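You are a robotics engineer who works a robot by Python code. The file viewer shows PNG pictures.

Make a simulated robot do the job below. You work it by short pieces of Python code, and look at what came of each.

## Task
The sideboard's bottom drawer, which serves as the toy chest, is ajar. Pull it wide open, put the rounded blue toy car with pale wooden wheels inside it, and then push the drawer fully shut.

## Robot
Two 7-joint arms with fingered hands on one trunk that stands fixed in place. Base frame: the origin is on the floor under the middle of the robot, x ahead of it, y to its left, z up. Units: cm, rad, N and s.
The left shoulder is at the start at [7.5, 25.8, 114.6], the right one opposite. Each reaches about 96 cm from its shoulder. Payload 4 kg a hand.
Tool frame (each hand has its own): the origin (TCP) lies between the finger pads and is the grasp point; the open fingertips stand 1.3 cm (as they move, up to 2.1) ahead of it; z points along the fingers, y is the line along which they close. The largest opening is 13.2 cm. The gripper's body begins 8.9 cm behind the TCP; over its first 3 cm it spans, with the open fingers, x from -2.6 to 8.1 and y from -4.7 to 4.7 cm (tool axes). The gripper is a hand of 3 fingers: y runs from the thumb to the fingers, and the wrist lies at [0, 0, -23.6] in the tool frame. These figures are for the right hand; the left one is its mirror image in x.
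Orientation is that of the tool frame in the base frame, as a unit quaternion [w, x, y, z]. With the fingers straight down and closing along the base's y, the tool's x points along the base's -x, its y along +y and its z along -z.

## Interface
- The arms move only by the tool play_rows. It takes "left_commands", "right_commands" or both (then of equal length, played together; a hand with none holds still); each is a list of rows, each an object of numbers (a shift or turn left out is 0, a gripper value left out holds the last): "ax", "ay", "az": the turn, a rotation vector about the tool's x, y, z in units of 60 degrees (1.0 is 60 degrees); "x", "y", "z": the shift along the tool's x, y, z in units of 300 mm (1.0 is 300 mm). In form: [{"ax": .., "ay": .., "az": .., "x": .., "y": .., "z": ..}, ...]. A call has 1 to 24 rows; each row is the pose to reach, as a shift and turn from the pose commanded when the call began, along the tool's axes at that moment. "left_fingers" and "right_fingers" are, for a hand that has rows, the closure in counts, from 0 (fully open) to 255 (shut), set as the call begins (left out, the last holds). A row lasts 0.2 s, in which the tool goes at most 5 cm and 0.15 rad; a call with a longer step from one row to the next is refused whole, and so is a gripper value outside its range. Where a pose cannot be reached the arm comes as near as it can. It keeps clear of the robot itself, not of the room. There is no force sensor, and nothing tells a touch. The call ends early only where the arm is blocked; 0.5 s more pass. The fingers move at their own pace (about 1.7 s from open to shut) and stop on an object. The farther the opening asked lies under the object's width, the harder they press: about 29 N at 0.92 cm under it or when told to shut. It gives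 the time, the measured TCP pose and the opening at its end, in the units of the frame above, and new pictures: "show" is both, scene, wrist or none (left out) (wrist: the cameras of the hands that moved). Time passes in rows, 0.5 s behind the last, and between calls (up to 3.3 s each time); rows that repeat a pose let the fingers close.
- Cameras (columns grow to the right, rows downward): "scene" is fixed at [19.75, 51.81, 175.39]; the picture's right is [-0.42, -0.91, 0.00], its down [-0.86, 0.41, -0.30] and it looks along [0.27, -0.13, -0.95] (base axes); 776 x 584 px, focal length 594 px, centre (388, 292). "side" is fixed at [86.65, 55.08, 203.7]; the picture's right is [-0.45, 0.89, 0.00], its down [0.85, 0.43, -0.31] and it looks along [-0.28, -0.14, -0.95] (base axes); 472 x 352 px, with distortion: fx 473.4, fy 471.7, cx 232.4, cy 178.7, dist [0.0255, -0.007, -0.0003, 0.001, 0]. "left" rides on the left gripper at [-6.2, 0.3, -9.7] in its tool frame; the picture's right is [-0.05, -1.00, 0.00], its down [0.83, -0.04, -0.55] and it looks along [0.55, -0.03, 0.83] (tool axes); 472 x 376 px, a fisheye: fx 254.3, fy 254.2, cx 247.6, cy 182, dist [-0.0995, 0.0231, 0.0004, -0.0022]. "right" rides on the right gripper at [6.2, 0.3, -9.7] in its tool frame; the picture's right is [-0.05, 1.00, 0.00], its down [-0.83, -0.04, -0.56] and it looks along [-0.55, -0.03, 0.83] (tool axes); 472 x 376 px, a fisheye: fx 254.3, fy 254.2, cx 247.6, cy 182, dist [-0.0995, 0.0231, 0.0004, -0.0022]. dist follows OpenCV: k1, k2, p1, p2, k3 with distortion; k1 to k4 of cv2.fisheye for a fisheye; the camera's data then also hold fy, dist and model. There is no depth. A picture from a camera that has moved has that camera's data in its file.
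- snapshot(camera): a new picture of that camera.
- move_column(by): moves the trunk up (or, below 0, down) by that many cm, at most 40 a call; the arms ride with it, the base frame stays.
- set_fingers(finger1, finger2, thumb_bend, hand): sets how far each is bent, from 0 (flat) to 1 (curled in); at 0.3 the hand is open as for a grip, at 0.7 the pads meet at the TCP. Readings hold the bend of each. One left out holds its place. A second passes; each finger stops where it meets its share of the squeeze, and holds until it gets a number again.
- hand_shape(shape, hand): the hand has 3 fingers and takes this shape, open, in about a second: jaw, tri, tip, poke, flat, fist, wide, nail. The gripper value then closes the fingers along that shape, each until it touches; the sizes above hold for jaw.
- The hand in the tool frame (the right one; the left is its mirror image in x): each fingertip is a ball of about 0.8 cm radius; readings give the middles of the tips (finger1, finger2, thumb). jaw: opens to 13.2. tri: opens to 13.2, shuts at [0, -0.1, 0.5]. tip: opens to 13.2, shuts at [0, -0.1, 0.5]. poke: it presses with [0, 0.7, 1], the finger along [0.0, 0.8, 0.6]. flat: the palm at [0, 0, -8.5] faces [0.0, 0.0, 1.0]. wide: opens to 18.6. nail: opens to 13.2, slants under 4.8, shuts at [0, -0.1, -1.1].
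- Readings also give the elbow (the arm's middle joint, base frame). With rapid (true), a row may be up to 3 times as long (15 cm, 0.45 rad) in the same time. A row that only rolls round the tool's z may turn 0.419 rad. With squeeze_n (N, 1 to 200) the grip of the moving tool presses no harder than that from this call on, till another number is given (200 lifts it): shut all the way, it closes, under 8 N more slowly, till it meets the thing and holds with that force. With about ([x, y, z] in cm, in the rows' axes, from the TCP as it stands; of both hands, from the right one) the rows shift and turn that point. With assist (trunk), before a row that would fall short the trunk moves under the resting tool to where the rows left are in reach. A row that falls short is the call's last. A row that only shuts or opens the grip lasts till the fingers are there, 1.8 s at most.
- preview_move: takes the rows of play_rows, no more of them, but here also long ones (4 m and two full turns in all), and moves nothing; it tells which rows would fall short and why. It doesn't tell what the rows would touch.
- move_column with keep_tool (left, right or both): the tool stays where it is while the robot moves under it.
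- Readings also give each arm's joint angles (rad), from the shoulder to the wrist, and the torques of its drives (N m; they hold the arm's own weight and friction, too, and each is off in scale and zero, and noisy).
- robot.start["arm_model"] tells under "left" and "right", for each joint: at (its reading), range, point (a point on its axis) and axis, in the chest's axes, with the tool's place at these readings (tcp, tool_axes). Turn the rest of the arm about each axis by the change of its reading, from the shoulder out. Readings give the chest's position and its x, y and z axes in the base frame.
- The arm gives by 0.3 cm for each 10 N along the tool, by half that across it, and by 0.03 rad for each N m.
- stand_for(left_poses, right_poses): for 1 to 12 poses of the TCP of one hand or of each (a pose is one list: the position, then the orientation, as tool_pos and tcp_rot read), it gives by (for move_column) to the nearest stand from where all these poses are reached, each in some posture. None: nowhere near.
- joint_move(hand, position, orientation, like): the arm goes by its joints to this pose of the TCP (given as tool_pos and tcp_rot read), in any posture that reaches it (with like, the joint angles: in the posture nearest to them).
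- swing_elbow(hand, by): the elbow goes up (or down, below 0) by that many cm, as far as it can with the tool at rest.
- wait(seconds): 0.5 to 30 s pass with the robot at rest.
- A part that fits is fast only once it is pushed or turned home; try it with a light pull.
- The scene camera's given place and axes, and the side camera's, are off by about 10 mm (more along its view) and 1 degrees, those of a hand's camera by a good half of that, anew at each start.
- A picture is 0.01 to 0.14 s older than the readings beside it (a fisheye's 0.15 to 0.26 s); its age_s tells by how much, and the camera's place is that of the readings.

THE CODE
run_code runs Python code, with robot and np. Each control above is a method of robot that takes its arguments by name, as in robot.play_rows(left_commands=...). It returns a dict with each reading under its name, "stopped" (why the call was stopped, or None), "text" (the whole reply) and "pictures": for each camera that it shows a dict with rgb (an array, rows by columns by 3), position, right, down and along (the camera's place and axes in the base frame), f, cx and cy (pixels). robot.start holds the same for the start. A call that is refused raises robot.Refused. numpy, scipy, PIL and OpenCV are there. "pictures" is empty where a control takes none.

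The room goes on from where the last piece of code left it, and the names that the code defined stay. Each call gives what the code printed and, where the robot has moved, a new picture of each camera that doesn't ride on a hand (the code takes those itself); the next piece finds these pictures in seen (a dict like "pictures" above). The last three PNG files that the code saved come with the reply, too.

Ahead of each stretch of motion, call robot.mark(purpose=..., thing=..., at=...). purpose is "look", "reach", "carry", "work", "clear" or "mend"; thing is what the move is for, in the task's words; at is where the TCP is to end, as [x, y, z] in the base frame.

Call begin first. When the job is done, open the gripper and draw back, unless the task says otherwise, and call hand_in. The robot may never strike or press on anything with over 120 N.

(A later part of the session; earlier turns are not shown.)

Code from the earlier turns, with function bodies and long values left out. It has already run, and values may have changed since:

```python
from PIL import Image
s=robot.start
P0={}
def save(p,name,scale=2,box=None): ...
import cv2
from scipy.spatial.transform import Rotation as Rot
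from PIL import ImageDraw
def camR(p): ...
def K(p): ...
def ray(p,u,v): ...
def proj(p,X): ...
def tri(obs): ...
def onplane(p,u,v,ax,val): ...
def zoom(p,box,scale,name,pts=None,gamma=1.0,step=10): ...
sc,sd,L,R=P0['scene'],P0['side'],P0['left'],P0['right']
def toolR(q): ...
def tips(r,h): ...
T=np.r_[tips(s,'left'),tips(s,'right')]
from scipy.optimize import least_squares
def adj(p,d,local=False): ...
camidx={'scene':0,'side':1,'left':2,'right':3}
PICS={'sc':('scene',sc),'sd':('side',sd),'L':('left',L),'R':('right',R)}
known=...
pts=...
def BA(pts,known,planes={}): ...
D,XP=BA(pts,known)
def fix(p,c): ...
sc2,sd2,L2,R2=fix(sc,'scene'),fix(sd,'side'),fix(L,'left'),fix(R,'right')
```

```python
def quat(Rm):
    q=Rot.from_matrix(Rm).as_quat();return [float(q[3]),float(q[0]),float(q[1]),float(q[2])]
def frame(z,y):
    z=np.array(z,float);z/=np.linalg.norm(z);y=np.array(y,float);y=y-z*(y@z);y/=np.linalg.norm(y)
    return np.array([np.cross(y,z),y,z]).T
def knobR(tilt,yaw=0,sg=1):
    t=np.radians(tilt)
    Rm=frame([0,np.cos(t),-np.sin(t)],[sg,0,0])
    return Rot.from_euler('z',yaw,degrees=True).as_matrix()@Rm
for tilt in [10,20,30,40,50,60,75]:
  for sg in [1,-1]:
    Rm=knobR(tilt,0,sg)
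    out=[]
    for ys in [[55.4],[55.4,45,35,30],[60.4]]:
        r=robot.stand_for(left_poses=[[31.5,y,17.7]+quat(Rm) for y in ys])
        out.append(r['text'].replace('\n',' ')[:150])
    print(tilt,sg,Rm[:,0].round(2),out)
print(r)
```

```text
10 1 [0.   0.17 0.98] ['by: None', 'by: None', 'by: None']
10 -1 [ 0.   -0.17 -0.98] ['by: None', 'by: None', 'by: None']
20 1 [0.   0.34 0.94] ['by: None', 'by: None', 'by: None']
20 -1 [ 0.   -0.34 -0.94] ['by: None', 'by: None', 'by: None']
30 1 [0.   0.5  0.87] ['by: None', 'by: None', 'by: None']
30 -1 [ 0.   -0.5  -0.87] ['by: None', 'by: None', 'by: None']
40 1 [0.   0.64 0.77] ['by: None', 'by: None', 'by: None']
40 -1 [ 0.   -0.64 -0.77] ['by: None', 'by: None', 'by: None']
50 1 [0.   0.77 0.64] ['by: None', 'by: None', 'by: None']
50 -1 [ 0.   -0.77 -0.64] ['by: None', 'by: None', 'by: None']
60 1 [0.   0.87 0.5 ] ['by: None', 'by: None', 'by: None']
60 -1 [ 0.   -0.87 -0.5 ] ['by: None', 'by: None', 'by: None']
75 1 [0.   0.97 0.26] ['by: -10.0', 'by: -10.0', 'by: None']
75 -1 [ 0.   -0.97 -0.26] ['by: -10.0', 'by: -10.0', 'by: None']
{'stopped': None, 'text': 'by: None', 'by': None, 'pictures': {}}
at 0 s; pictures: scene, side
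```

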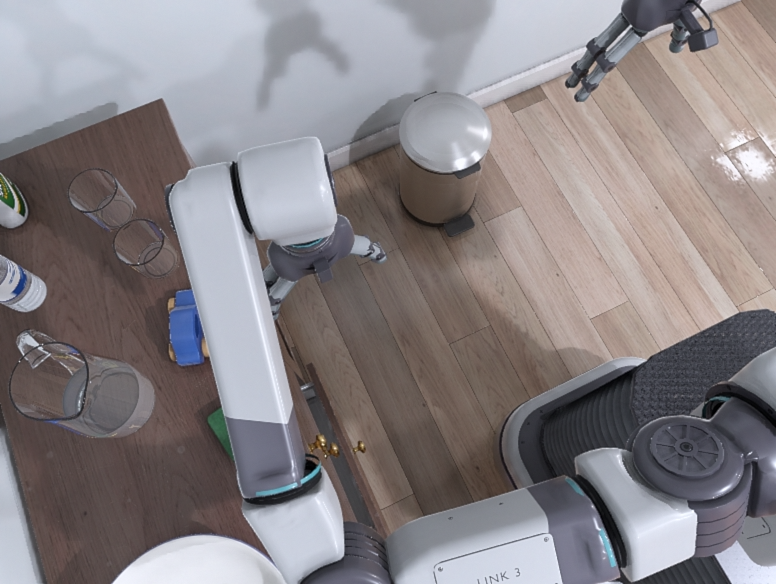

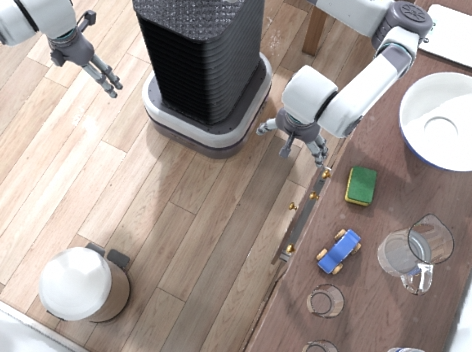

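```python
def sf(poses,hand='left'):
    return robot.stand_for(**{hand+'_poses':[list(map(float,p))+quat(Rm) for p,Rm in poses]})['by']
for tilt in [30,45,55,60,65,70,75,80,90]:
    print(tilt,[(z,sf([([31.5,55.4,z],knobR(tilt))])) for z in [10,14,17.7,22,26,30,35,40]])
for tilt in [60,65,70,75,80,90]:
    print(tilt,[(y,sf([([31.5,y,17.7],knobR(tilt))])) for y in [30,35,40,45,50,55,58,60.4,63]])
def rowto(p0,R0,p,Rm):
    d=R0.T@(np.array(p,float)-p0)/30.; rv=Rot.from_matrix(R0.T@Rm).as_rotvec()/(np.pi/3)
    return dict(x=float(d[0]),y=float(d[1]),z=float(d[2]),ax=float(rv[0]),ay=float(rv[1]),az=float(rv[2]))
p0=np.array(s['left_tool_pos']);R0=toolR(s['left_tcp_rot'])
for tilt in [45,60,75]:
  for sg in [1,-1]:
    r=robot.preview_move(left_commands=[rowto(p0,R0,[35,42,60],knobR(80,0,sg)),rowto(p0,R0,[31.5,55.4,17.7],knobR(tilt,0,sg))])
    print(tilt,sg,r['text'])
```

```text
30 [(10, None), (14, None), (17.7, None), (22, None), (26, -10.0), (30, -10.0), (35, -10.0), (40, -10.0)]
45 [(10, None), (14, None), (17.7, None), (22, -10.0), (26, -10.0), (30, -10.0), (35, -10.0), (40, -10.0)]
55 [(10, None), (14, None), (17.7, None), (22, -10.0), (26, -10.0), (30, -10.0), (35, -10.0), (40, -10.0)]
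60 [(10, None), (14, None), (17.7, None), (22, -10.0), (26, -10.0), (30, -10.0), (35, -10.0), (40, -10.0)]
65 [(10, None), (14, None), (17.7, -10.0), (22, -10.0), (26, -10.0), (30, -10.0), (35, -10.0), (40, -10.0)]
70 [(10, None), (14, None), (17.7, -10.0), (22, -10.0), (26, -10.0), (30, -10.0), (35, -10.0), (40, -10.0)]
75 [(10, None), (14, None), (17.7, -10.0), (22, -10.0), (26, -10.0), (30, -10.0), (35, -10.0), (40, -10.0)]
80 [(10, None), (14, None), (17.7, None), (22, -10.0), (26, -10.0), (30, -10.0), (35, -10.0), (40, -10.0)]
90 [(10, None), (14, None), (17.7, None), (22, -10.0), (26, -10.0), (30, -10.0), (35, -10.0), (40, -10.0)]
60 [(30, -10.0), (35, -10.0), (40, -10.0), (45, -10.0), (50, -10.0), (55, None), (58, None), (60.4, None), (63, None)]
65 [(30, -10.0), (35, -10.0), (40, -10.0), (45, -10.0), (50, -10.0), (55, -10.0), (58, None), (60.4, None), (63, None)]
70 [(30, -10.0), (35, -10.0), (40, -10.0), (45, -10.0), (50, -10.0), (55, -10.0), (58, None), (60.4, None), (63, None)]
75 [(30, -10.0), (35, -10.0), (40, -10.0), (45, -10.0), (50, -10.0), (55, -10.0), (58, None), (60.4, None), (63, None)]
80 [(30, -10.0), (35, -10.0), (40, -10.0), (45, -10.0), (50, -10.0), (55, None), (58, None), (60.4, None), (63, None)]
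90 [(30, -10.0), (35, -10.0), (40, -10.0), (45, -10.0), (50, -10.0), (55, None), (58, None), (60.4, None), (63, None)]
45 1 left hand would fall short: row 2 (row 2: joint 4, 5 at its end (1 is at the shoulder); short by 12.1 cm and 0.192 rad; the last pose is in reach with the trunk moved by -15.0 cm; with assist the robot looks for a place from which the rows are in reach)
left fingertips at the last pose, as now bent (base frame): [[39.1, 54.9, 16.6], [39.1, 56.6, 18.3], [24.2, 55.7, 17.5]]
45 -1 left hand would fall short: row 2 (row 2: joint 5 at its end (1 is at the shoulder); short by 12.1 cm and 0.192 rad; the last pose is in reach with the trunk moved by -15.0 cm; with assist the robot looks for a place from which the rows are in reach)
left fingertips at the last pose, as now bent (base frame): [[24.3, 56.6, 18.3], [24.3, 54.9, 16.6], [39.2, 55.7, 17.5]]
60 1 left hand would fall short: row 2 (row 2: the arm is stretched; short by 10.8 cm and 0.087 rad; the last pose is in reach with the trunk moved by -15.0 cm; with assist the robot looks for a place from which the rows are in reach)
left fingertips at the last pose, as now bent (base frame): [[39.1, 54.6, 16.7], [39.1, 56.7, 17.9], [24.2, 55.6, 17.4]]
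60 -1 left hand would fall short: row 2 (row 2: the arm is stretched; short by 10.8 cm and 0.087 rad; the last pose is in reach with the trunk moved by -15.0 cm; with assist the robot looks for a place from which the rows are in reach)
left fingertips at the last pose, as now bent (base frame): [[24.3, 56.7, 17.9], [24.3, 54.6, 16.7], [39.2, 55.6, 17.4]]
75 1 left hand would fall short: row 2 (row 2: joint 7 at its end (1 is at the shoulder); short by 12.7 cm and 0.017 rad; the last pose is in reach with the trunk moved by -15.0 cm; with assist the robot looks for a place from which the rows are in reach)
left fingertips at the last pose, as now bent (base frame): [[39.1, 54.4, 17.0], [39.1, 56.7, 17.6], [24.2, 55.5, 17.4]]
75 -1 left hand would fall short: row 2 (row 2: the arm is stretched; short by 10.7 cm and 0.017 rad; the last pose is in reach with the trunk moved by -15.0 cm; with assist the robot looks for a place from which the rows are in reach)
left fingertips at the last pose, as now bent (base frame): [[24.3, 56.7, 17.6], [24.3, 54.4, 17.0], [39.2, 55.5, 17.4]]
at 0 s; pictures: scene, side
```

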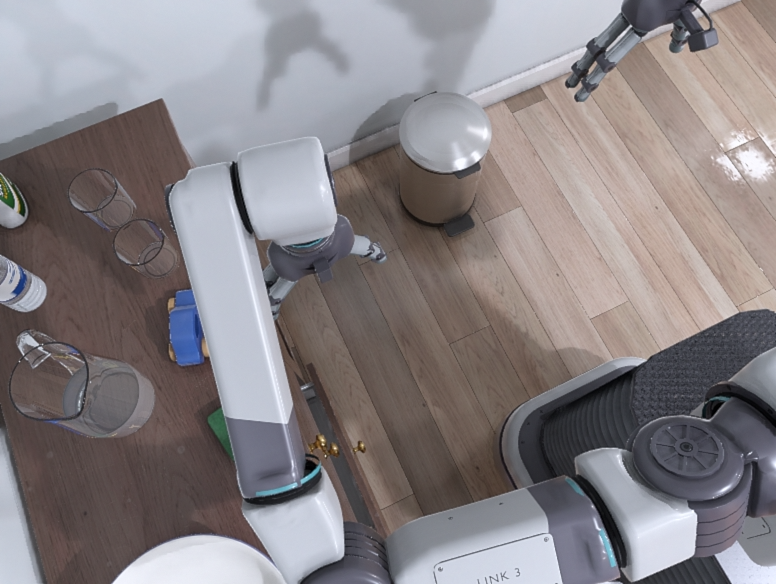

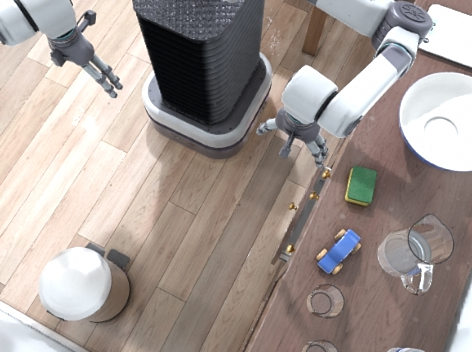

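```python
robot.mark(purpose='reach',thing="the bottom drawer's knob",at=[31.5,55.4,17.7])
r=robot.move_column(by=-18)
print(r['text'])
```

```text
time_s: 2.8
left_tool_pos: [44.92, 49.06, 88.34]
left_tcp_rot: [0.001, 0.001, 1.0, 0.001]
left_opening: 13.2
left_shape: jaw
left_bend: [0.3, 0.3, 0.3]
left_fingertips: [[-1.23, 7.4, 0.53], [1.19, 7.49, 0.53], [0.04, -7.49, 0.44]]
left_joint angles: [1.323, 2.054, -0.501, 1.943, -1.131, 1.759, -1.457]
left_joint torques: [2.76, 13.31, 8.9, -5.49, 0.88, -0.4, 0.02]
left_elbow: [8.6, 56.49, 103.65]
right_tool_pos: [52.88, 2.5, 93.85]
right_tcp_rot: [0.0, 0.0, 1.0, -0.001]
right_opening: 13.2
right_shape: jaw
right_bend: [0.3, 0.3, 0.3]
right_fingertips: [[1.23, 7.46, 0.49], [-1.21, 7.4, 0.53], [-0.02, -7.5, 0.44]]
right_joint angles: [2.34, 0.244, -1.192, 1.524, -1.332, 2.009, 2.951]
right_joint torques: [14.66, 0.59, 5.62, -3.11, 0.82, 0.01, -0.09]
right_elbow: [49.6, -31.15, 101.18]
trunk travel left (down, up): [-0.4, 45.7]
chest position: [14.13, 0.19, 93.68]
chest axes: [[0.8646, -0.0007, -0.5025], [-0.0002, 1.0, -0.0017], [0.5025, 0.0016, 0.8646]]
at 3 s; pictures: scene, side
```

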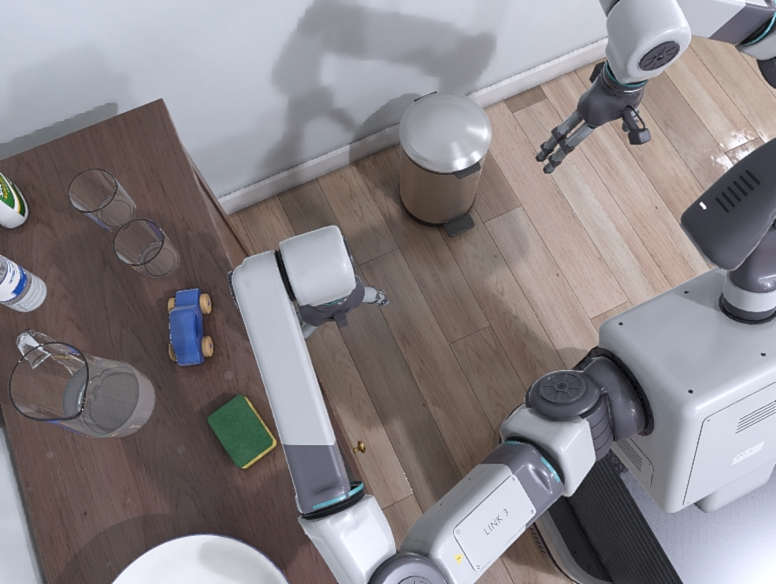

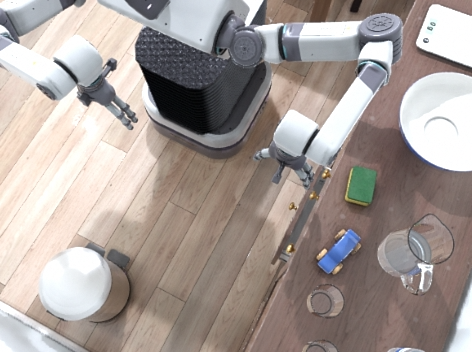

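```python
S1={c:seen[c] for c in seen}; cur=r
S1['left']=robot.snapshot(camera='left')['pictures']['left']
AM=s['arm_model']['left']
q_at=np.array(AM['at']);PT=np.array(AM['point']);AX=np.array(AM['axis']);AX/=np.linalg.norm(AX,axis=1)[:,None];RG=np.array(AM['range'])
def fk(q,rd=None):
    rd=rd or cur
    Rc=np.array(rd['chest axes']).T;pc=np.array(rd['chest position'])
    Rr=np.eye(3);t=np.zeros(3);P=[]
    for i in range(7):
        P.append(Rr@PT[i]+t)
        Ri=Rot.from_rotvec(AX[i]*(q[i]-q_at[i])).as_matrix()
        t=Rr@(PT[i]-Ri@PT[i])+t;Rr=Rr@Ri
    tcp=Rr@np.array(AM['tcp'])+t;Rt=Rr@np.array(AM['tool_axes']).T
    return pc+Rc@tcp,Rc@Rt,pc+np.array(P)@Rc.T
p_,R_,J_=fk(cur['left_joint angles']);print(p_,R_.round(3),J_.round(1))
def ik(p,Rm,q0,w=0.02,rd=None):
    q0=np.clip(q0,RG[:,0]+1e-3,RG[:,1]-1e-3)
    def f(q):
        a,b,_=fk(q,rd);return np.r_[(a-p),20*Rot.from_matrix(Rm.T@b).as_rotvec(),w*(q-q0)*10]
    o=least_squares(f,q0,bounds=(RG[:,0],RG[:,1]))
    return o.x,np.linalg.norm(o.fun[:6])
def interp(wps,ds=4.0,da=0.13):
    out=[]
    for (pa,Ra),(pb,Rb) in zip(wps[:-1],wps[1:]):
        pa=np.array(pa,float);pb=np.array(pb,float)
        rv=Rot.from_matrix(Ra.T@Rb).as_rotvec()
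        n=max(1,int(np.ceil(max(np.linalg.norm(pb-pa)/ds,np.linalg.norm(rv)/da))))
        for i in range(1,n+1): out.append((pa+(pb-pa)*i/n,Ra@Rot.from_rotvec(rv*i/n).as_matrix()))
    return out
def pose(rd=None):
    rd=rd or cur
    return np.array(rd['left_tool_pos']),toolR(rd['left_tcp_rot'])
def sim(path,q=None,every=2):
    q=np.array(q if q is not None else cur['left_joint angles'])
    for i,(p,Rm) in enumerate(path):
        q,e=ik(p,Rm,q);J=fk(q)[2]
        if i%every==0 or i==len(path)-1: print(i,p.round(1),'q',q.round(2),'e%.2f'%e,'elb',J[3].round(0),'wr',J[5].round(0))
    return q
for sg in [1,-1]:
    print('sg',sg)
    path=interp([pose(),([36,38,50],knobR(65,0,sg)),([31.5,48,23],knobR(35,0,sg)),([31.5,55.4,17.7],knobR(35,0,sg)),([31.5,30,17.7],knobR(35,0,sg))])
    sim(path,every=3)
zoom(S1['scene'],(150,270,240,380),10,'a.png',gamma=.8)
zoom(S1['left'],(0,0,472,376),2.5,'b.png',gamma=.7,step=20)
```

```text
[44.50537566 48.7742805  88.84706006] [[-1.     0.002  0.007]
 [ 0.002  1.     0.005]
 [-0.007  0.005 -1.   ]] [[ 17.2  18.4  92. ]
 [ 17.2  25.8  91.9]
 [ 13.8  34.8  95.2]
 [  8.7  56.6 104. ]
 [ 20.4  58.  107.6]
 [ 44.3  48.7 112.5]
 [ 44.4  48.7 107. ]]
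sg 1
0 [44.2 48.2 85.4] q [ 1.33  2.04 -0.57  2.01 -1.18  1.72 -1.54] e0.00 elb [  9.  57. 104.] wr [ 45.  48. 109.]
3 [42.2 45.7 76.5] q [ 1.31  2.03 -0.72  2.21 -1.34  1.59 -1.74] e0.00 elb [ 10.  57. 103.] wr [ 44.  43. 100.]
6 [40.1 43.1 67.7] q [ 1.19  1.93 -0.8   2.35 -1.6   1.5  -1.85] e0.00 elb [ 13.  58. 101.] wr [42. 38. 91.]
9 [38.1 40.6 58.8] q [ 1.03  1.71 -0.88  2.43 -1.97  1.54 -1.93] e0.00 elb [18. 60. 95.] wr [40. 33. 81.]
12 [36. 38. 50.] q [ 0.89  1.45 -1.02  2.41 -2.38  1.62 -2.09] e0.00 elb [21. 59. 86.] wr [36. 28. 71.]
15 [34.3 41.8 39.9] q [ 0.79  1.25 -1.17  2.17 -2.72  1.67 -2.04] e0.00 elb [22. 57. 79.] wr [34. 28. 59.]
18 [32.6 45.5 29.8] q [ 0.93  1.02 -1.52  1.78 -2.86  1.65 -1.91] e0.00 elb [25. 53. 73.] wr [33. 28. 46.]
21 [31.5 50.5 21.2] q [ 0.97  0.8  -1.72  1.33 -2.86  1.5  -1.82] e0.00 elb [28. 48. 68.] wr [32. 31. 35.]
24 [31.5 51.8 17.7] q [ 0.94  0.71 -1.72  1.14 -2.86  1.4  -1.82] e0.00 elb [28. 46. 66.] wr [32. 32. 31.]
27 [31.5 40.9 17.7] q [ 0.94  0.55 -1.71  1.15 -2.85  1.57 -1.78] e0.00 elb [29. 41. 64.] wr [32. 22. 31.]
30 [31.5 30.  17.7] q [ 0.92  0.32 -1.68  1.05 -2.85  1.7  -1.77] e0.00 elb [30. 34. 61.] wr [32. 11. 31.]
sg -1
0 [44.2 48.2 85.4] q [ 1.35  2.1  -0.61  2.04 -1.16  1.64 -1.32] e0.00 elb [  7.  56. 104.] wr [ 44.  48. 109.]
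3 [42.2 45.7 76.5] q [ 1.35  2.19 -0.79  2.3  -1.32  1.36 -0.83] e0.00 elb [  5.  55. 106.] wr [ 40.  43. 100.]
6 [40.1 43.1 67.7] q [ 1.22  2.11 -0.86  2.47 -1.65  1.24 -0.17] e0.00 elb [  9.  56. 105.] wr [38. 38. 91.]
9 [38.1 40.6 58.8] q [ 1.02  1.8  -0.91  2.51 -2.06  1.4   0.54] e0.00 elb [16. 59. 98.] wr [37. 33. 81.]
12 [36. 38. 50.] q [ 0.9   1.45 -1.03  2.41 -2.38  1.62  1.05] e0.00 elb [21. 59. 86.] wr [36. 28. 71.]
15 [34.3 41.8 39.9] q [ 0.79  1.25 -1.18  2.17 -2.72  1.67  1.1 ] e0.00 elb [22. 57. 79.] wr [34. 28. 59.]
18 [32.6 45.5 29.8] q [ 0.93  1.02 -1.52  1.78 -2.86  1.65  1.23] e0.00 elb [25. 53. 73.] wr [33. 28. 46.]
21 [31.5 50.5 21.2] q [ 0.97  0.8  -1.72  1.33 -2.86  1.51  1.33] e0.00 elb [28. 48. 68.] wr [31. 31. 35.]
24 [31.5 51.8 17.7] q [ 0.94  0.71 -1.72  1.14 -2.86  1.4   1.32] e0.00 elb [28. 46. 66.] wr [31. 32. 31.]
27 [31.5 40.9 17.7] q [ 0.94  0.55 -1.71  1.15 -2.85  1.57  1.36] e0.00 elb [29. 41. 64.] wr [31. 22. 31.]
30 [31.5 30.  17.7] q [ 0.92  0.33 -1.68  1.05 -2.85  1.7   1.37] e0.00 elb [30. 34. 61.] wr [31. 11. 31.]
at 3 s; pictures: a.png, b.png
```

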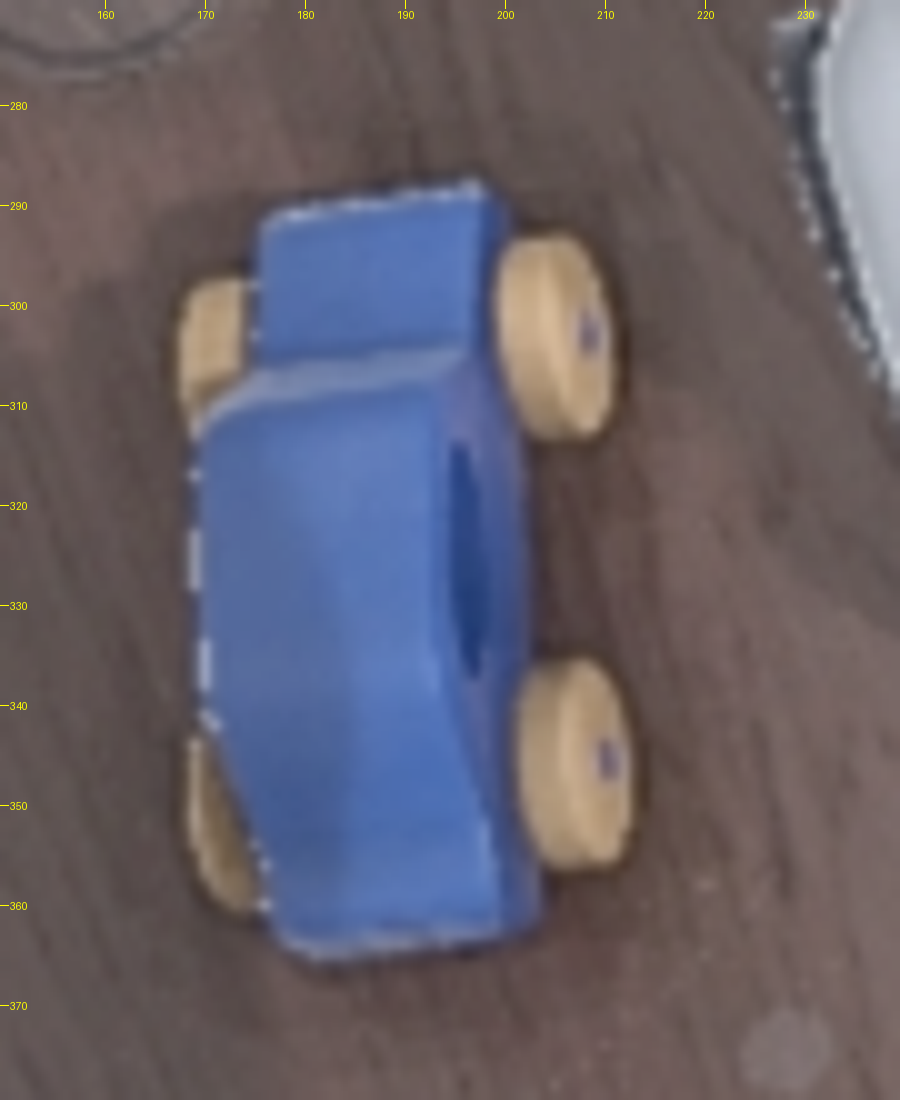

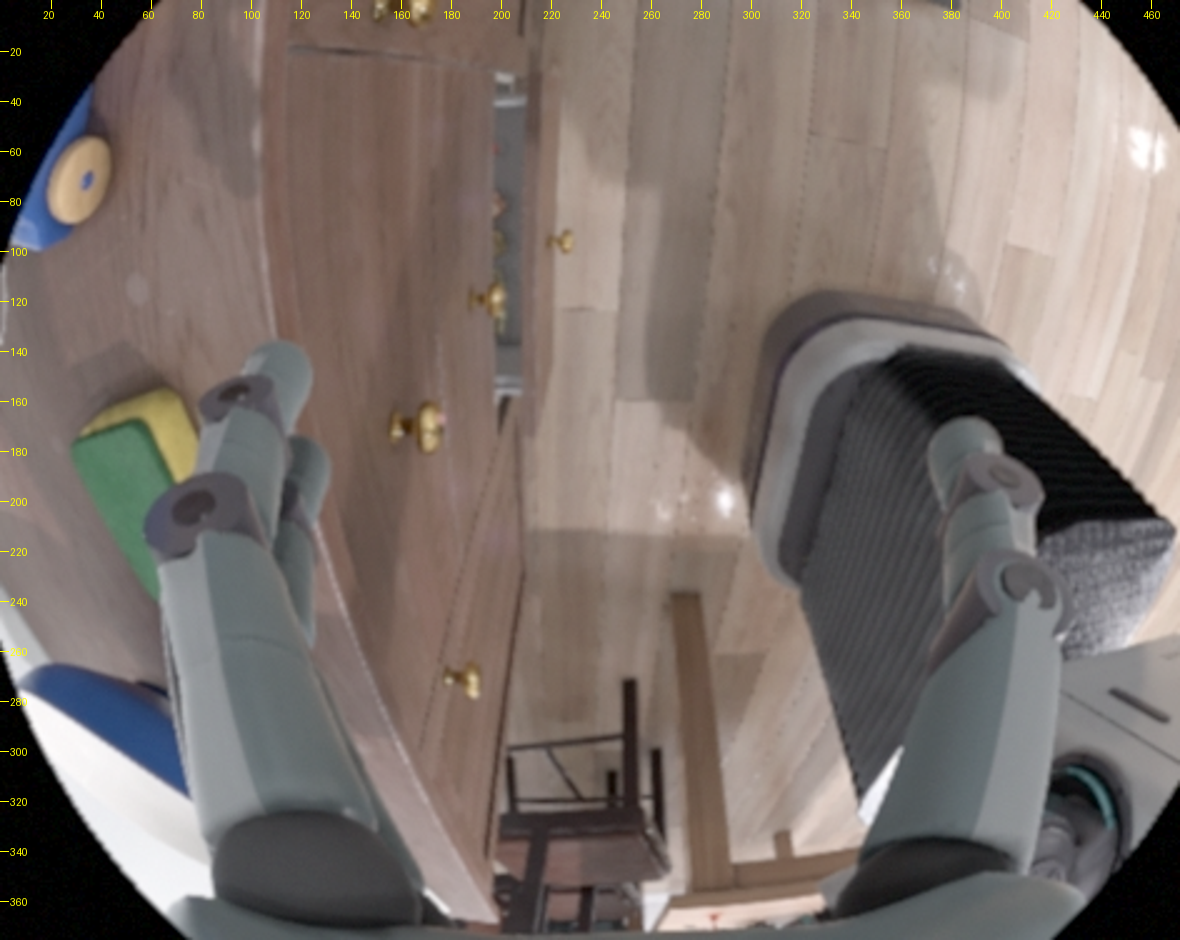

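```python
def ik_elb(p,Rm,q0,E,w=0.3):
    q0=np.clip(q0,RG[:,0]+1e-3,RG[:,1]-1e-3)
    def f(q):
        a,b,J=fk(q);return np.r_[10*(a-p),200*Rot.from_matrix(Rm.T@b).as_rotvec(),w*(J[3]-E)]
    o=least_squares(f,q0,bounds=(RG[:,0],RG[:,1]))
    return o.x,np.linalg.norm(o.fun[:6])/10
rng=np.random.default_rng(0)
def family(p,Rm,n=40):
    sols=[]
    for i in range(n):
        q0=RG[:,0]+rng.random(7)*(RG[:,1]-RG[:,0])
        q,e=ik(np.array(p,float),Rm,q0,w=0.002)
        if e<0.05: sols.append(q)
    sols.sort(key=lambda q:(np.sign(q[5]),q[2]))
    for q in sols: print('  ',q.round(2),'elb',fk(q)[2][3].round(0))
    return sols
for y in [55.4,30]:
    print('y',y); family([31.5,y,17.7],knobR(35,0,1),40)
print('now'); _=family(*pose(),30)
```

```text
y 55.4
   [ 1.22  0.63 -2.57  1.29  0.6  -1.24  1.86] elb [33. 44. 69.]
   [ 1.04  0.74 -2.22  1.25  0.41 -1.32  1.71] elb [29. 47. 68.]
   [ 0.43  0.71 -1.17  1.14 -0.15 -1.35  1.29] elb [16. 46. 64.]
   [ 0.33  0.65 -0.97  1.12 -0.28 -1.33  1.21] elb [14. 44. 63.]
   [ 0.21  0.5  -0.63  1.07 -0.52 -1.26  1.06] elb [10. 40. 62.]
   [ 0.15  0.36 -0.37  1.04 -0.73 -1.18  0.94] elb [ 8. 37. 61.]
   [ 0.22 -0.12  0.46  0.98 -1.47 -0.8   0.74] elb [10. 23. 59.]
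   [ 0.22 -0.12  0.46  0.98 -1.48 -0.79  0.73] elb [10. 23. 59.]
   [ 0.25 -0.17  0.56  0.98 -1.58 -0.74  0.73] elb [11. 22. 59.]
   [ 0.3  -0.24  0.74  0.98 -1.76 -0.66  0.74] elb [12. 20. 59.]
   [ 0.34 -0.28  0.85  0.98 -1.87 -0.61  0.76] elb [13. 19. 59.]
   [ 0.48 -0.38  1.21  1.02 -2.29 -0.45  0.89] elb [17. 16. 59.]
   [ 1.06 -0.4   2.14  1.37  1.8  -0.27  2.37] elb [32. 15. 63.]
   [ 1.22 -0.28  2.4   1.38  1.53 -0.43  2.42] elb [37. 18. 65.]
   [ 1.3  -0.18  2.57  1.37  1.4  -0.55  2.39] elb [39. 21. 66.]
   [ 1.3  -0.18  2.57  1.37  1.4  -0.55  2.39] elb [39. 21. 66.]
   [ 1.28  0.52 -2.49  1.03 -2.37  1.16 -1.56] elb [36. 41. 68.]
   [ 1.04  0.72 -1.92  1.09 -2.75  1.3  -1.76] elb [30. 46. 68.]
   [ 0.94  0.76 -1.72  1.11 -2.86  1.33 -1.84] elb [28. 47. 67.]
   [ 0.36  0.68 -0.71  1.23  2.86  1.35 -2.24] elb [15. 46. 64.]
   [ 0.31 -0.31  0.82  1.37  1.8   0.61 -3.  ] elb [12. 18. 59.]
   [ 1.11 -0.34  2.04  1.09 -0.44  0.34 -1.74] elb [34. 17. 64.]
   [ 1.12 -0.33  2.08  1.07 -0.5   0.35 -1.7 ] elb [35. 17. 64.]
   [ 1.28 -0.14  2.57  0.99 -1.21  0.58 -1.4 ] elb [39. 23. 66.]
y 30
   [ 1.23  0.14 -2.57  1.29  0.99 -1.51  1.96] elb [37. 29. 65.]
   [ 1.23  0.14 -2.57  1.29  0.99 -1.51  1.96] elb [37. 29. 65.]
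   [ 1.15  0.23 -2.4   1.27  0.83 -1.59  1.89] elb [35. 31. 63.]
   [ 0.62  0.34 -1.52  1.12  0.03 -1.74  1.45] elb [21. 34. 59.]
   [ 0.34  0.17 -0.94  1.01 -0.53 -1.63  1.18] elb [13. 29. 58.]
   [ 0.34  0.17 -0.93  1.01 -0.54 -1.63  1.18] elb [13. 29. 58.]
   [ 0.3   0.13 -0.83  0.99 -0.63 -1.6   1.14] elb [12. 28. 58.]
   [ 0.29  0.11 -0.8   0.99 -0.66 -1.59  1.13] elb [12. 27. 58.]
   [ 0.27  0.08 -0.74  0.98 -0.73 -1.57  1.11] elb [11. 27. 58.]
   [ 0.24  0.03 -0.62  0.96 -0.85 -1.52  1.07] elb [10. 25. 59.]
   [ 0.21 -0.04 -0.49  0.95 -0.98 -1.46  1.04] elb [ 9. 23. 59.]
   [ 0.2  -0.06 -0.44  0.94 -1.02 -1.45  1.03] elb [ 9. 22. 59.]
   [ 0.19 -0.11 -0.36  0.94 -1.11 -1.41  1.01] elb [ 9. 21. 59.]
   [ 0.16 -0.29 -0.01  0.92 -1.46 -1.24  0.96] elb [ 9. 16. 60.]
   [ 0.17 -0.4   0.21  0.92 -1.68 -1.14  0.96] elb [ 9. 13. 61.]
   [ 0.17 -0.4   0.21  0.92 -1.68 -1.14  0.96] elb [ 9. 13. 61.]
   [ 1.27  0.03 -2.57  0.93 -2.01  1.4  -1.48] elb [38. 25. 65.]
   [ 1.27  0.03 -2.57  0.93 -2.01  1.4  -1.48] elb [38. 25. 65.]
   [ 1.27  0.03 -2.56  0.93 -2.02  1.4  -1.48] elb [38. 25. 65.]
   [ 1.23  0.09 -2.42  0.95 -2.16  1.46 -1.51] elb [37. 27. 65.]
   [ 1.12  0.22 -2.11  0.99 -2.46  1.58 -1.61] elb [35. 30. 63.]
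   [ 0.56  0.33 -1.06  1.17  2.86  1.74 -2.07] elb [20. 34. 59.]
   [ 0.56  0.33 -1.06  1.17  2.86  1.74 -2.07] elb [20. 34. 59.]
now
   [ 1.94  1.8  -0.8   2.26  2.02 -2.01  2.15] elb [12. 59. 95.]
   [ 1.94  1.8  -0.8   2.26  2.02 -2.01  2.15] elb [12. 59. 95.]
   [ 0.99  2.57 -0.32  2.22  2.47 -1.33  1.69] elb [  7.  45. 118.]
   [ 2.2  -0.4   1.14  1.92 -1.84 -1.97 -0.03] elb [49. 15. 97.]
   [ 2.2  -0.4   1.14  1.92 -1.84 -1.97 -0.03] elb [49. 15. 97.]
   [ 1.81  1.79 -0.8   1.92 -1.33  2.01 -1.36] elb [13. 59. 96.]
   [ 1.46  1.92 -0.56  1.93 -1.23  1.87 -1.41] elb [ 11.  58. 100.]
   [ 1.1   2.32 -0.51  1.95 -0.93  1.52 -1.61] elb [  7.  52. 112.]
   [ 1.11  2.3  -0.51  1.95 -0.95  1.53 -1.6 ] elb [  8.  52. 111.]
   [ 1.17  2.21 -0.49  1.94 -1.02  1.61 -1.54] elb [  8.  54. 109.]
   [ 2.13 -0.4   0.97  2.26  1.12  2.01  2.74] elb [49. 15. 95.]
at 3 s; pictures: none, as the robot has not moved
```

```python
from scipy.interpolate import CubicSpline
from scipy.spatial.transform import RotationSpline
def smooth(wps,vmax=4.4,amax=0.135,ramp=2.0,n=None):
    P=np.array([w[0] for w in wps],float);Rs=Rot.from_matrix([w[1] for w in wps])
    seg=[max(np.linalg.norm(P[i+1]-P[i])/vmax,(Rs[i].inv()*Rs[i+1]).magnitude()/amax,1e-3) for i in range(len(P)-1)]
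    t=np.r_[0,np.cumsum(seg)]
    cs=CubicSpline(t,P,bc_type='natural');rs=RotationSpline(t,Rs)
    tt=np.linspace(0,t[-1],600);pp=cs(tt);rr=rs(tt)
    c=np.maximum(np.linalg.norm(np.diff(pp,axis=0),axis=1)/vmax,(rr[:-1].inv()*rr[1:]).magnitude()/amax)
    c=np.r_[0,np.cumsum(c)];Ltot=c[-1]
    n=n or int(np.ceil(Ltot+ramp))
    u=np.linspace(0,n,2001);rp=min(ramp,n/2);v=np.minimum(1,np.minimum(u,n-u)/rp);sv=np.r_[0,np.cumsum((v[1:]+v[:-1])/2)];sv*=Ltot/sv[-1]
    ti=np.interp(np.interp(np.arange(1,n+1),u,sv),c,tt)
    return [(cs(x),rs(x).as_matrix()) for x in ti]
def boxd(E):
    return np.hypot(np.maximum(61.5-E[...,1],0),np.maximum(E[...,2]-79.4,0))
def worst(p,Rm):
    S=fk(cur['left_joint angles'])[2][1];W=p-23.6*Rm[:,2];d=np.linalg.norm(W-S);n=(W-S)/d
    a=(34.1**2-37.4**2+d*d)/(2*d);rad=np.sqrt(max(34.1**2-a*a,0))
    u=np.cross(n,[0,1,0]);u/=np.linalg.norm(u);v=np.cross(n,u);th=np.linspace(0,2*np.pi,90)
    E=S+a*n+rad*(np.outer(np.cos(th),u)+np.outer(np.sin(th),v))
    return boxd(E).min()
def sim(path,q=None,every=2):
    q=np.array(q if q is not None else cur['left_joint angles'])
    for i,(p,Rm) in enumerate(path):
        q,e=ik(p,Rm,q);J=fk(q)[2]
        if i%every==0 or i==len(path)-1: print(i,p.round(1),'q',q.round(2),'e%.2f'%e,'elb',J[3].round(0),'wr',J[5].round(0),'clear %.1f worst %.1f'%(boxd(J[3]),worst(p,Rm)))
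    return q
cmd=pose()
def rows(path,base=None):
    p0,R0=base or cmd
    return [rowto(p0,R0,p,Rm) for p,Rm in path]
def downR(yaw,lean=(0,0)):
    a=np.radians(yaw)
    return frame([lean[0],lean[1],-1],[-np.sin(a),np.cos(a),0])
RK=knobR(35,0,1)
wps=[cmd,([60,43,74],downR(-20,(.1,.1))),([63,38,52],downR(-45,(.12,.3))),([50,39,32],downR(-72,(.08,.75))),([31.6,45.5,21],RK)]
path=smooth(wps,vmax=4.7,amax=.14);print(len(path))
q=sim(path)
print(robot.preview_move(left_commands=rows(path))['text'])
```

```text
22
0 [45.8 48.7 87.7] q [ 1.28  2.02 -0.48  1.93 -1.16  1.74 -1.46] e0.00 elb [ 10.  57. 104.] wr [ 46.  49. 111.] clear 24.5 worst 4.7
2 [52.  46.5 83. ] q [ 0.97  1.82 -0.21  1.9  -1.33  1.7  -1.45] e0.00 elb [ 17.  59. 100.] wr [ 51.  46. 107.] clear 21.1 worst 4.9
4 [58.2 44.  76.7] q [ 0.38  1.97  0.12  1.86 -1.31  1.38 -1.52] e0.00 elb [ 22.  57. 105.] wr [ 56.  42. 100.] clear 25.8 worst 5.4
6 [62.3 41.5 68.9] q [ 0.01  2.12  0.26  1.82 -1.34  1.12 -1.57] e0.00 elb [ 29.  54. 107.] wr [60. 38. 92.] clear 28.1 worst 5.7
8 [63.8 39.3 60.2] q [-0.29  2.29  0.33  1.77 -1.43  0.93 -1.56] e0.00 elb [ 36.  51. 106.] wr [61. 35. 83.] clear 28.5 worst 6.3
10 [62.8 37.9 51.2] q [-0.53  2.47  0.35  1.71 -1.56  0.83 -1.51] e0.00 elb [ 42.  46. 103.] wr [60. 31. 74.] clear 27.9 worst 7.3
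12 [59.2 37.5 42.8] q [-0.79  2.57  0.43  1.66 -1.78  0.89 -1.45] e0.00 elb [46. 43. 97.] wr [57. 28. 64.] clear 25.1 worst 8.7
14 [53.6 38.2 35.5] q [-1.09  2.57  0.59  1.6  -2.04  1.08 -1.46] e0.00 elb [46. 43. 88.] wr [52. 26. 55.] clear 20.7 worst 10.6
16 [46.9 39.9 29.5] q [-1.15  2.57  0.49  1.65 -2.13  1.02 -1.46] e3.69 elb [46. 43. 86.] wr [46. 28. 52.] clear 19.7 worst 12.2
18 [39.4 42.5 24.9] q [-1.15  2.57  0.34  1.71 -2.16  0.92 -1.44] e8.24 elb [46. 43. 86.] wr [41. 32. 51.] clear 19.3 worst 13.6
20 [32.6 45.1 21.5] q [-1.15  2.57  0.22  1.75 -2.16  0.83 -1.44] e12.45 elb [46. 44. 86.] wr [37. 35. 51.] clear 19.0 worst 15.2
21 [31.6 45.5 21. ] q [-1.15  2.57  0.21  1.76 -2.16  0.82 -1.44] e13.10 elb [46. 44. 86.] wr [36. 35. 51.] clear 18.9 worst 15.5
every row is in reach
left fingertips at the last pose, as now bent (base frame): [[39.0, 45.0, 19.7], [39.0, 46.4, 21.7], [24.1, 45.6, 20.8]]
at 3 s; pictures: scene, side
```

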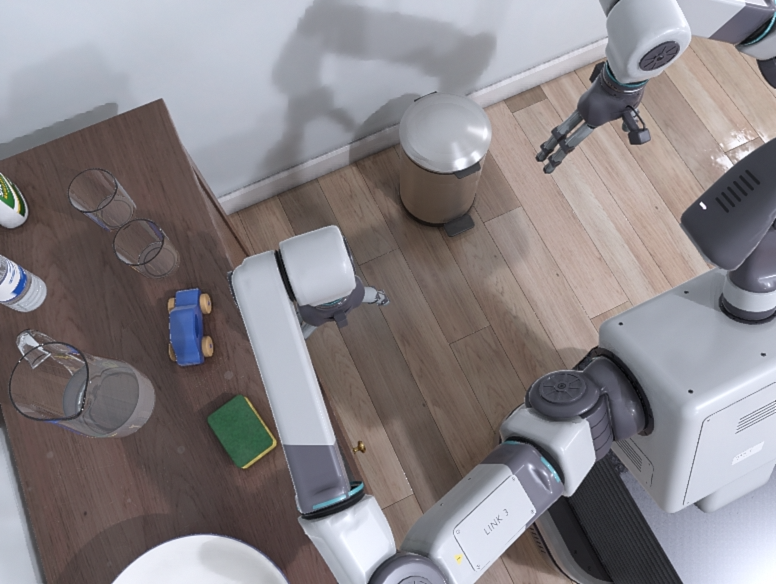

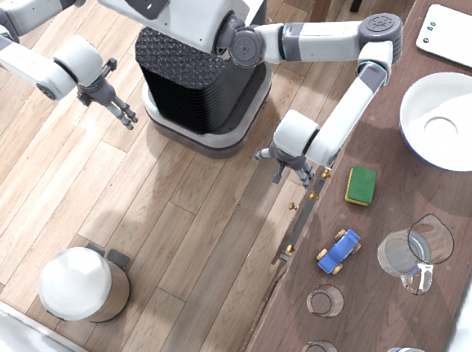

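```python
def worst(p,Rm,ret=False):
    S=fk(cur['left_joint angles'])[2][1];W=p-23.6*Rm[:,2];d=np.linalg.norm(W-S);n=(W-S)/d
    a=(34.1**2-37.4**2+d*d)/(2*d);rad=np.sqrt(max(34.1**2-a*a,0))
    u=np.cross(n,[0,1,0]);u/=np.linalg.norm(u);v=np.cross(n,u);th=np.linspace(0,2*np.pi,180)
    E=S+a*n+rad*(np.outer(np.cos(th),u)+np.outer(np.sin(th),v))
    ok=np.arccos(((W-E)/37.4)@Rm[:,2])<2.08
    E=E[ok] if ok.any() else E
    i=boxd(E).argmin()
    return (boxd(E)[i],E[i].round(0),round(d)) if ret else boxd(E)[i]
wps=[cmd,([63,39,81],downR(-15,(0,.08))),([70,33,60],downR(-38,(0,.2))),([58,35,36],downR(-63,(0,.55))),([31.6,45.5,21],RK)]
path=smooth(wps,vmax=4.8,amax=.14);print(len(path))
for i,(p,Rm) in enumerate(path): print(i,p.round(0),worst(p,Rm,True))
print(robot.preview_move(left_commands=rows(path[:24]))['text'])
```

```text
25
0 [46. 49. 88.] (np.float64(14.585226829479371), array([15., 60., 94.]), 42)
1 [49. 47. 87.] (np.float64(14.383591619532613), array([19., 60., 94.]), 42)
2 [53. 45. 86.] (np.float64(13.456009724474328), array([23., 59., 93.]), 44)
3 [57. 43. 85.] (np.float64(13.01079962198166), array([28., 58., 92.]), 46)
4 [60. 41. 83.] (np.float64(11.61946868105953), array([32., 56., 90.]), 48)
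5 [64. 39. 80.] (np.float64(10.563132028102848), array([35., 54., 87.]), 49)
6 [66. 37. 77.] (np.float64(10.503246962479176), array([37., 52., 84.]), 50)
7 [68. 36. 73.] (np.float64(11.028478904744588), array([38., 51., 83.]), 52)
8 [69. 34. 69.] (np.float64(11.428474257318761), array([39., 51., 84.]), 52)
9 [70. 34. 64.] (np.float64(11.782823476624008), array([39., 50., 83.]), 53)
10 [70. 33. 60.] (np.float64(12.06738341125921), array([39., 50., 82.]), 54)
11 [69. 33. 55.] (np.float64(12.295812698389028), array([39., 49., 82.]), 54)
12 [68. 33. 51.] (np.float64(12.48924285315187), array([39., 49., 81.]), 54)
13 [66. 33. 47.] (np.float64(12.688517834350398), array([39., 49., 80.]), 54)
14 [64. 33. 43.] (np.float64(12.928670789896046), array([39., 49., 79.]), 54)
15 [61. 34. 39.] (np.float64(13.161204488771688), array([38., 48., 77.]), 54)
16 [58. 35. 36.] (np.float64(13.350593140450265), array([36., 48., 75.]), 54)
17 [55. 36. 33.] (np.float64(13.509926694992771), array([35., 48., 73.]), 54)
18 [51. 37. 30.] (np.float64(13.65540850450273), array([33., 48., 72.]), 54)
19 [47. 39. 28.] (np.float64(13.815380064264673), array([31., 48., 70.]), 55)
20 [43. 41. 26.] (np.float64(14.028323083612271), array([30., 47., 69.]), 56)
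21 [40. 42. 24.] (np.float64(14.34213454409128), array([28., 47., 68.]), 56)
22 [36. 44. 23.] (np.float64(14.81651049857507), array([26., 47., 66.]), 58)
23 [33. 45. 21.] (np.float64(15.323776083640318), array([24., 46., 66.]), 59)
24 [32. 46. 21.] (np.float64(15.529860045565322), array([24., 46., 65.]), 59)
left hand would fall short: row 18, 19, 20, 21, 22, 23, 24 (row 18: joint 1, 2 at its end (1 is at the shoulder); short by 2.4 cm and 0.052 rad; another posture of the arm reaches the last pose; with assist the robot looks for a place from which the rows are in reach)
left fingertips at the last pose, as now bent (base frame): [[40.0, 44.6, 20.2], [40.0, 46.0, 22.1], [25.1, 45.0, 21.1]]
at 3 s; pictures: scene, side
```

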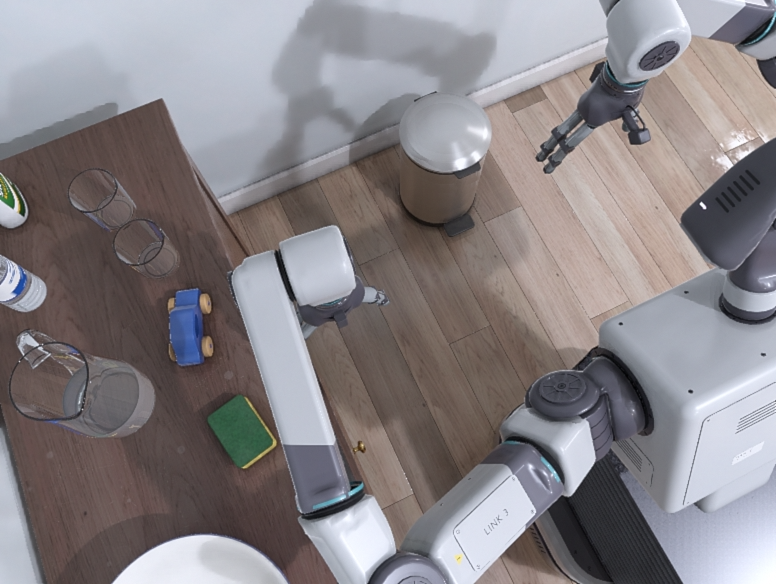

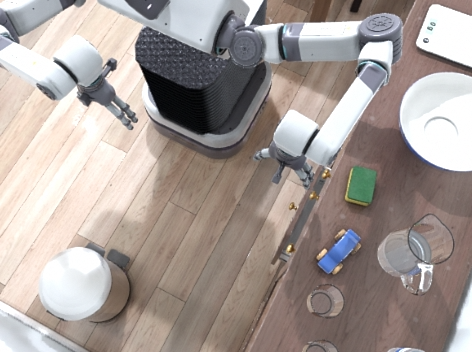

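```python
import itertools,time
res=[]
t0=time.time()
for x1,y1,z1,l1 in itertools.product([58,62,66],[36,42],[72,78],[(0,.08),(-.15,.0),(0,.25)]):
    wps=[cmd,([x1,y1,z1],downR(-18,l1)),([68,34,55],downR(-40,(0,.25))),([55,36,34],downR(-65,(0,.6))),([31.6,45.5,21],RK)]
    path=smooth(wps,vmax=4.85,amax=.14,ramp=1.5)
    w=min(worst(p,Rm) for p,Rm in path)
    tx=robot.preview_move(left_commands=rows(path[:24]))['text'].split('\n')[0][:90]
    print(x1,y1,z1,l1,len(path),'%.1f'%w,tx)
    if time.time()-t0>200:break
```

```text
58 36 72 (0, 0.08) 22 5.9 left hand would fall short: row 16, 17, 18, 19, 20, 21, 22 (row 16: joint 1, 2 at its end 
58 36 72 (-0.15, 0.0) 22 6.8 left hand would fall short: row 16, 17, 18, 19, 20, 21, 22 (row 16: joint 1, 2 at its end 
58 36 72 (0, 0.25) 22 7.6 left hand would fall short: row 16, 17, 18, 19, 20, 21, 22 (row 16: joint 1, 2 at its end 
58 36 78 (0, 0.08) 23 8.2 left hand would fall short: row 17, 18, 19, 20, 21, 22, 23 (row 17: joint 1, 2 at its end 
58 36 78 (-0.15, 0.0) 23 9.3 left hand would fall short: row 17, 18, 19, 20, 21, 22, 23 (row 17: joint 1, 2 at its end 
58 36 78 (0, 0.25) 23 9.8 left hand would fall short: row 17, 18, 19, 20, 21, 22, 23 (row 17: joint 1, 2 at its end 
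58 42 72 (0, 0.08) 22 5.2 every row is in reach
58 42 72 (-0.15, 0.0) 22 6.2 left hand would fall short: row 16, 17, 18, 19, 20, 21, 22 (row 16: joint 1, 2 at its end 
58 42 72 (0, 0.25) 22 5.9 left hand would fall short: row 16, 17, 18, 19, 20, 21, 22 (row 16: joint 1, 2 at its end 
58 42 78 (0, 0.08) 22 6.9 left hand would fall short: row 16, 17, 18, 19, 20, 21, 22 (row 16: joint 1, 2 at its end 
58 42 78 (-0.15, 0.0) 22 8.5 left hand would fall short: row 16, 17, 18, 19, 20, 21, 22 (row 16: joint 1, 2 at its end 
58 42 78 (0, 0.25) 22 8.2 left hand would fall short: row 16, 17, 18, 19, 20, 21, 22 (row 16: joint 1, 2 at its end 
62 36 72 (0, 0.08) 23 6.8 left hand would fall short: row 17, 18, 19, 20, 21, 22, 23 (row 17: joint 1, 2 at its end 
62 36 72 (-0.15, 0.0) 23 8.3 left hand would fall short: row 17, 18, 19, 20, 21, 22, 23 (row 17: joint 1, 2 at its end 
62 36 72 (0, 0.25) 23 8.5 left hand would fall short: row 17, 18, 19, 20, 21, 22, 23 (row 17: joint 1, 2 at its end 
62 36 78 (0, 0.08) 23 9.5 left hand would fall short: row 17, 18, 19, 20, 21, 22, 23 (row 17: joint 1, 2 at its end 
62 36 78 (-0.15, 0.0) 23 10.8 left hand would fall short: row 17, 18, 19, 20, 21, 22, 23 (row 17: joint 1, 2 at its end 
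62 36 78 (0, 0.25) 23 10.8 left hand would fall short: row 17, 18, 19, 20, 21, 22, 23 (row 17: joint 1, 2 at its end 
62 42 72 (0, 0.08) 22 6.0 left hand would fall short: row 16, 17, 18, 19, 20, 21, 22 (row 16: joint 1, 2 at its end 
62 42 72 (-0.15, 0.0) 22 7.4 left hand would fall short: row 16, 17, 18, 19, 20, 21, 22 (row 16: joint 1, 2 at its end 
62 42 72 (0, 0.25) 22 6.9 left hand would fall short: row 16, 17, 18, 19, 20, 21, 22 (row 16: joint 1, 2 at its end 
62 42 78 (0, 0.08) 23 8.2 left hand would fall short: row 17, 18, 19, 20, 21, 22, 23 (row 17: joint 1, 2 at its end 
62 42 78 (-0.15, 0.0) 23 9.8 left hand would fall short: row 17, 18, 19, 20, 21, 22, 23 (row 17: joint 1, 2 at its end 
62 42 78 (0, 0.25) 23 9.2 left hand would fall short: row 17, 18, 19, 20, 21, 22, 23 (row 17: joint 1, 2 at its end 
66 36 72 (0, 0.08) 23 8.5 left hand would fall short: row 17, 18, 19, 20, 21, 22, 23 (row 17: joint 1, 2 at its end 
66 36 72 (-0.15, 0.0) 23 10.1 left hand would fall short: row 17, 18, 19, 20, 21, 22, 23 (row 17: joint 1, 2 at its end 
66 36 72 (0, 0.25) 23 10.3 left hand would fall short: row 17, 18, 19, 20, 21, 22, 23 (row 17: joint 1, 2 at its end 
66 36 78 (0, 0.08) 24 11.1 left hand would fall short: row 18, 19, 20, 21, 22, 23, 24 (row 18: joint 1, 2 at its end 
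66 36 78 (-0.15, 0.0) 24 11.1 left hand would fall short: row 18, 19, 20, 21, 22, 23, 24 (row 18: joint 1, 2 at its end 
66 36 78 (0, 0.25) 24 11.2 left hand would fall short: row 18, 19, 20, 21, 22, 23, 24 (row 18: joint 1, 2 at its end 
66 42 72 (0, 0.08) 23 7.0 left hand would fall short: row 17, 18, 19, 20, 21, 22, 23 (row 17: joint 1, 2 at its end 
66 42 72 (-0.15, 0.0) 23 8.8 left hand would fall short: row 17, 18, 19, 20, 21, 22, 23 (row 17: joint 1, 2 at its end 
66 42 72 (0, 0.25) 23 8.3 left hand would fall short: row 17, 18, 19, 20, 21, 22, 23 (row 17: joint 1, 2 at its end 
66 42 78 (0, 0.08) 23 9.5 left hand would fall short: row 17, 18, 19, 20, 21, 22, 23 (row 17: joint 1, 2 at its end 
66 42 78 (-0.15, 0.0) 23 11.2 left hand would fall short: row 17, 18, 19, 20, 21, 22, 23 (row 17: joint 1, 2 at its end 
66 42 78 (0, 0.25) 23 10.6 left hand would fall short: row 17, 18, 19, 20, 21, 22, 23 (row 17: joint 1, 2 at its end
at 3 s; pictures: scene, side
```

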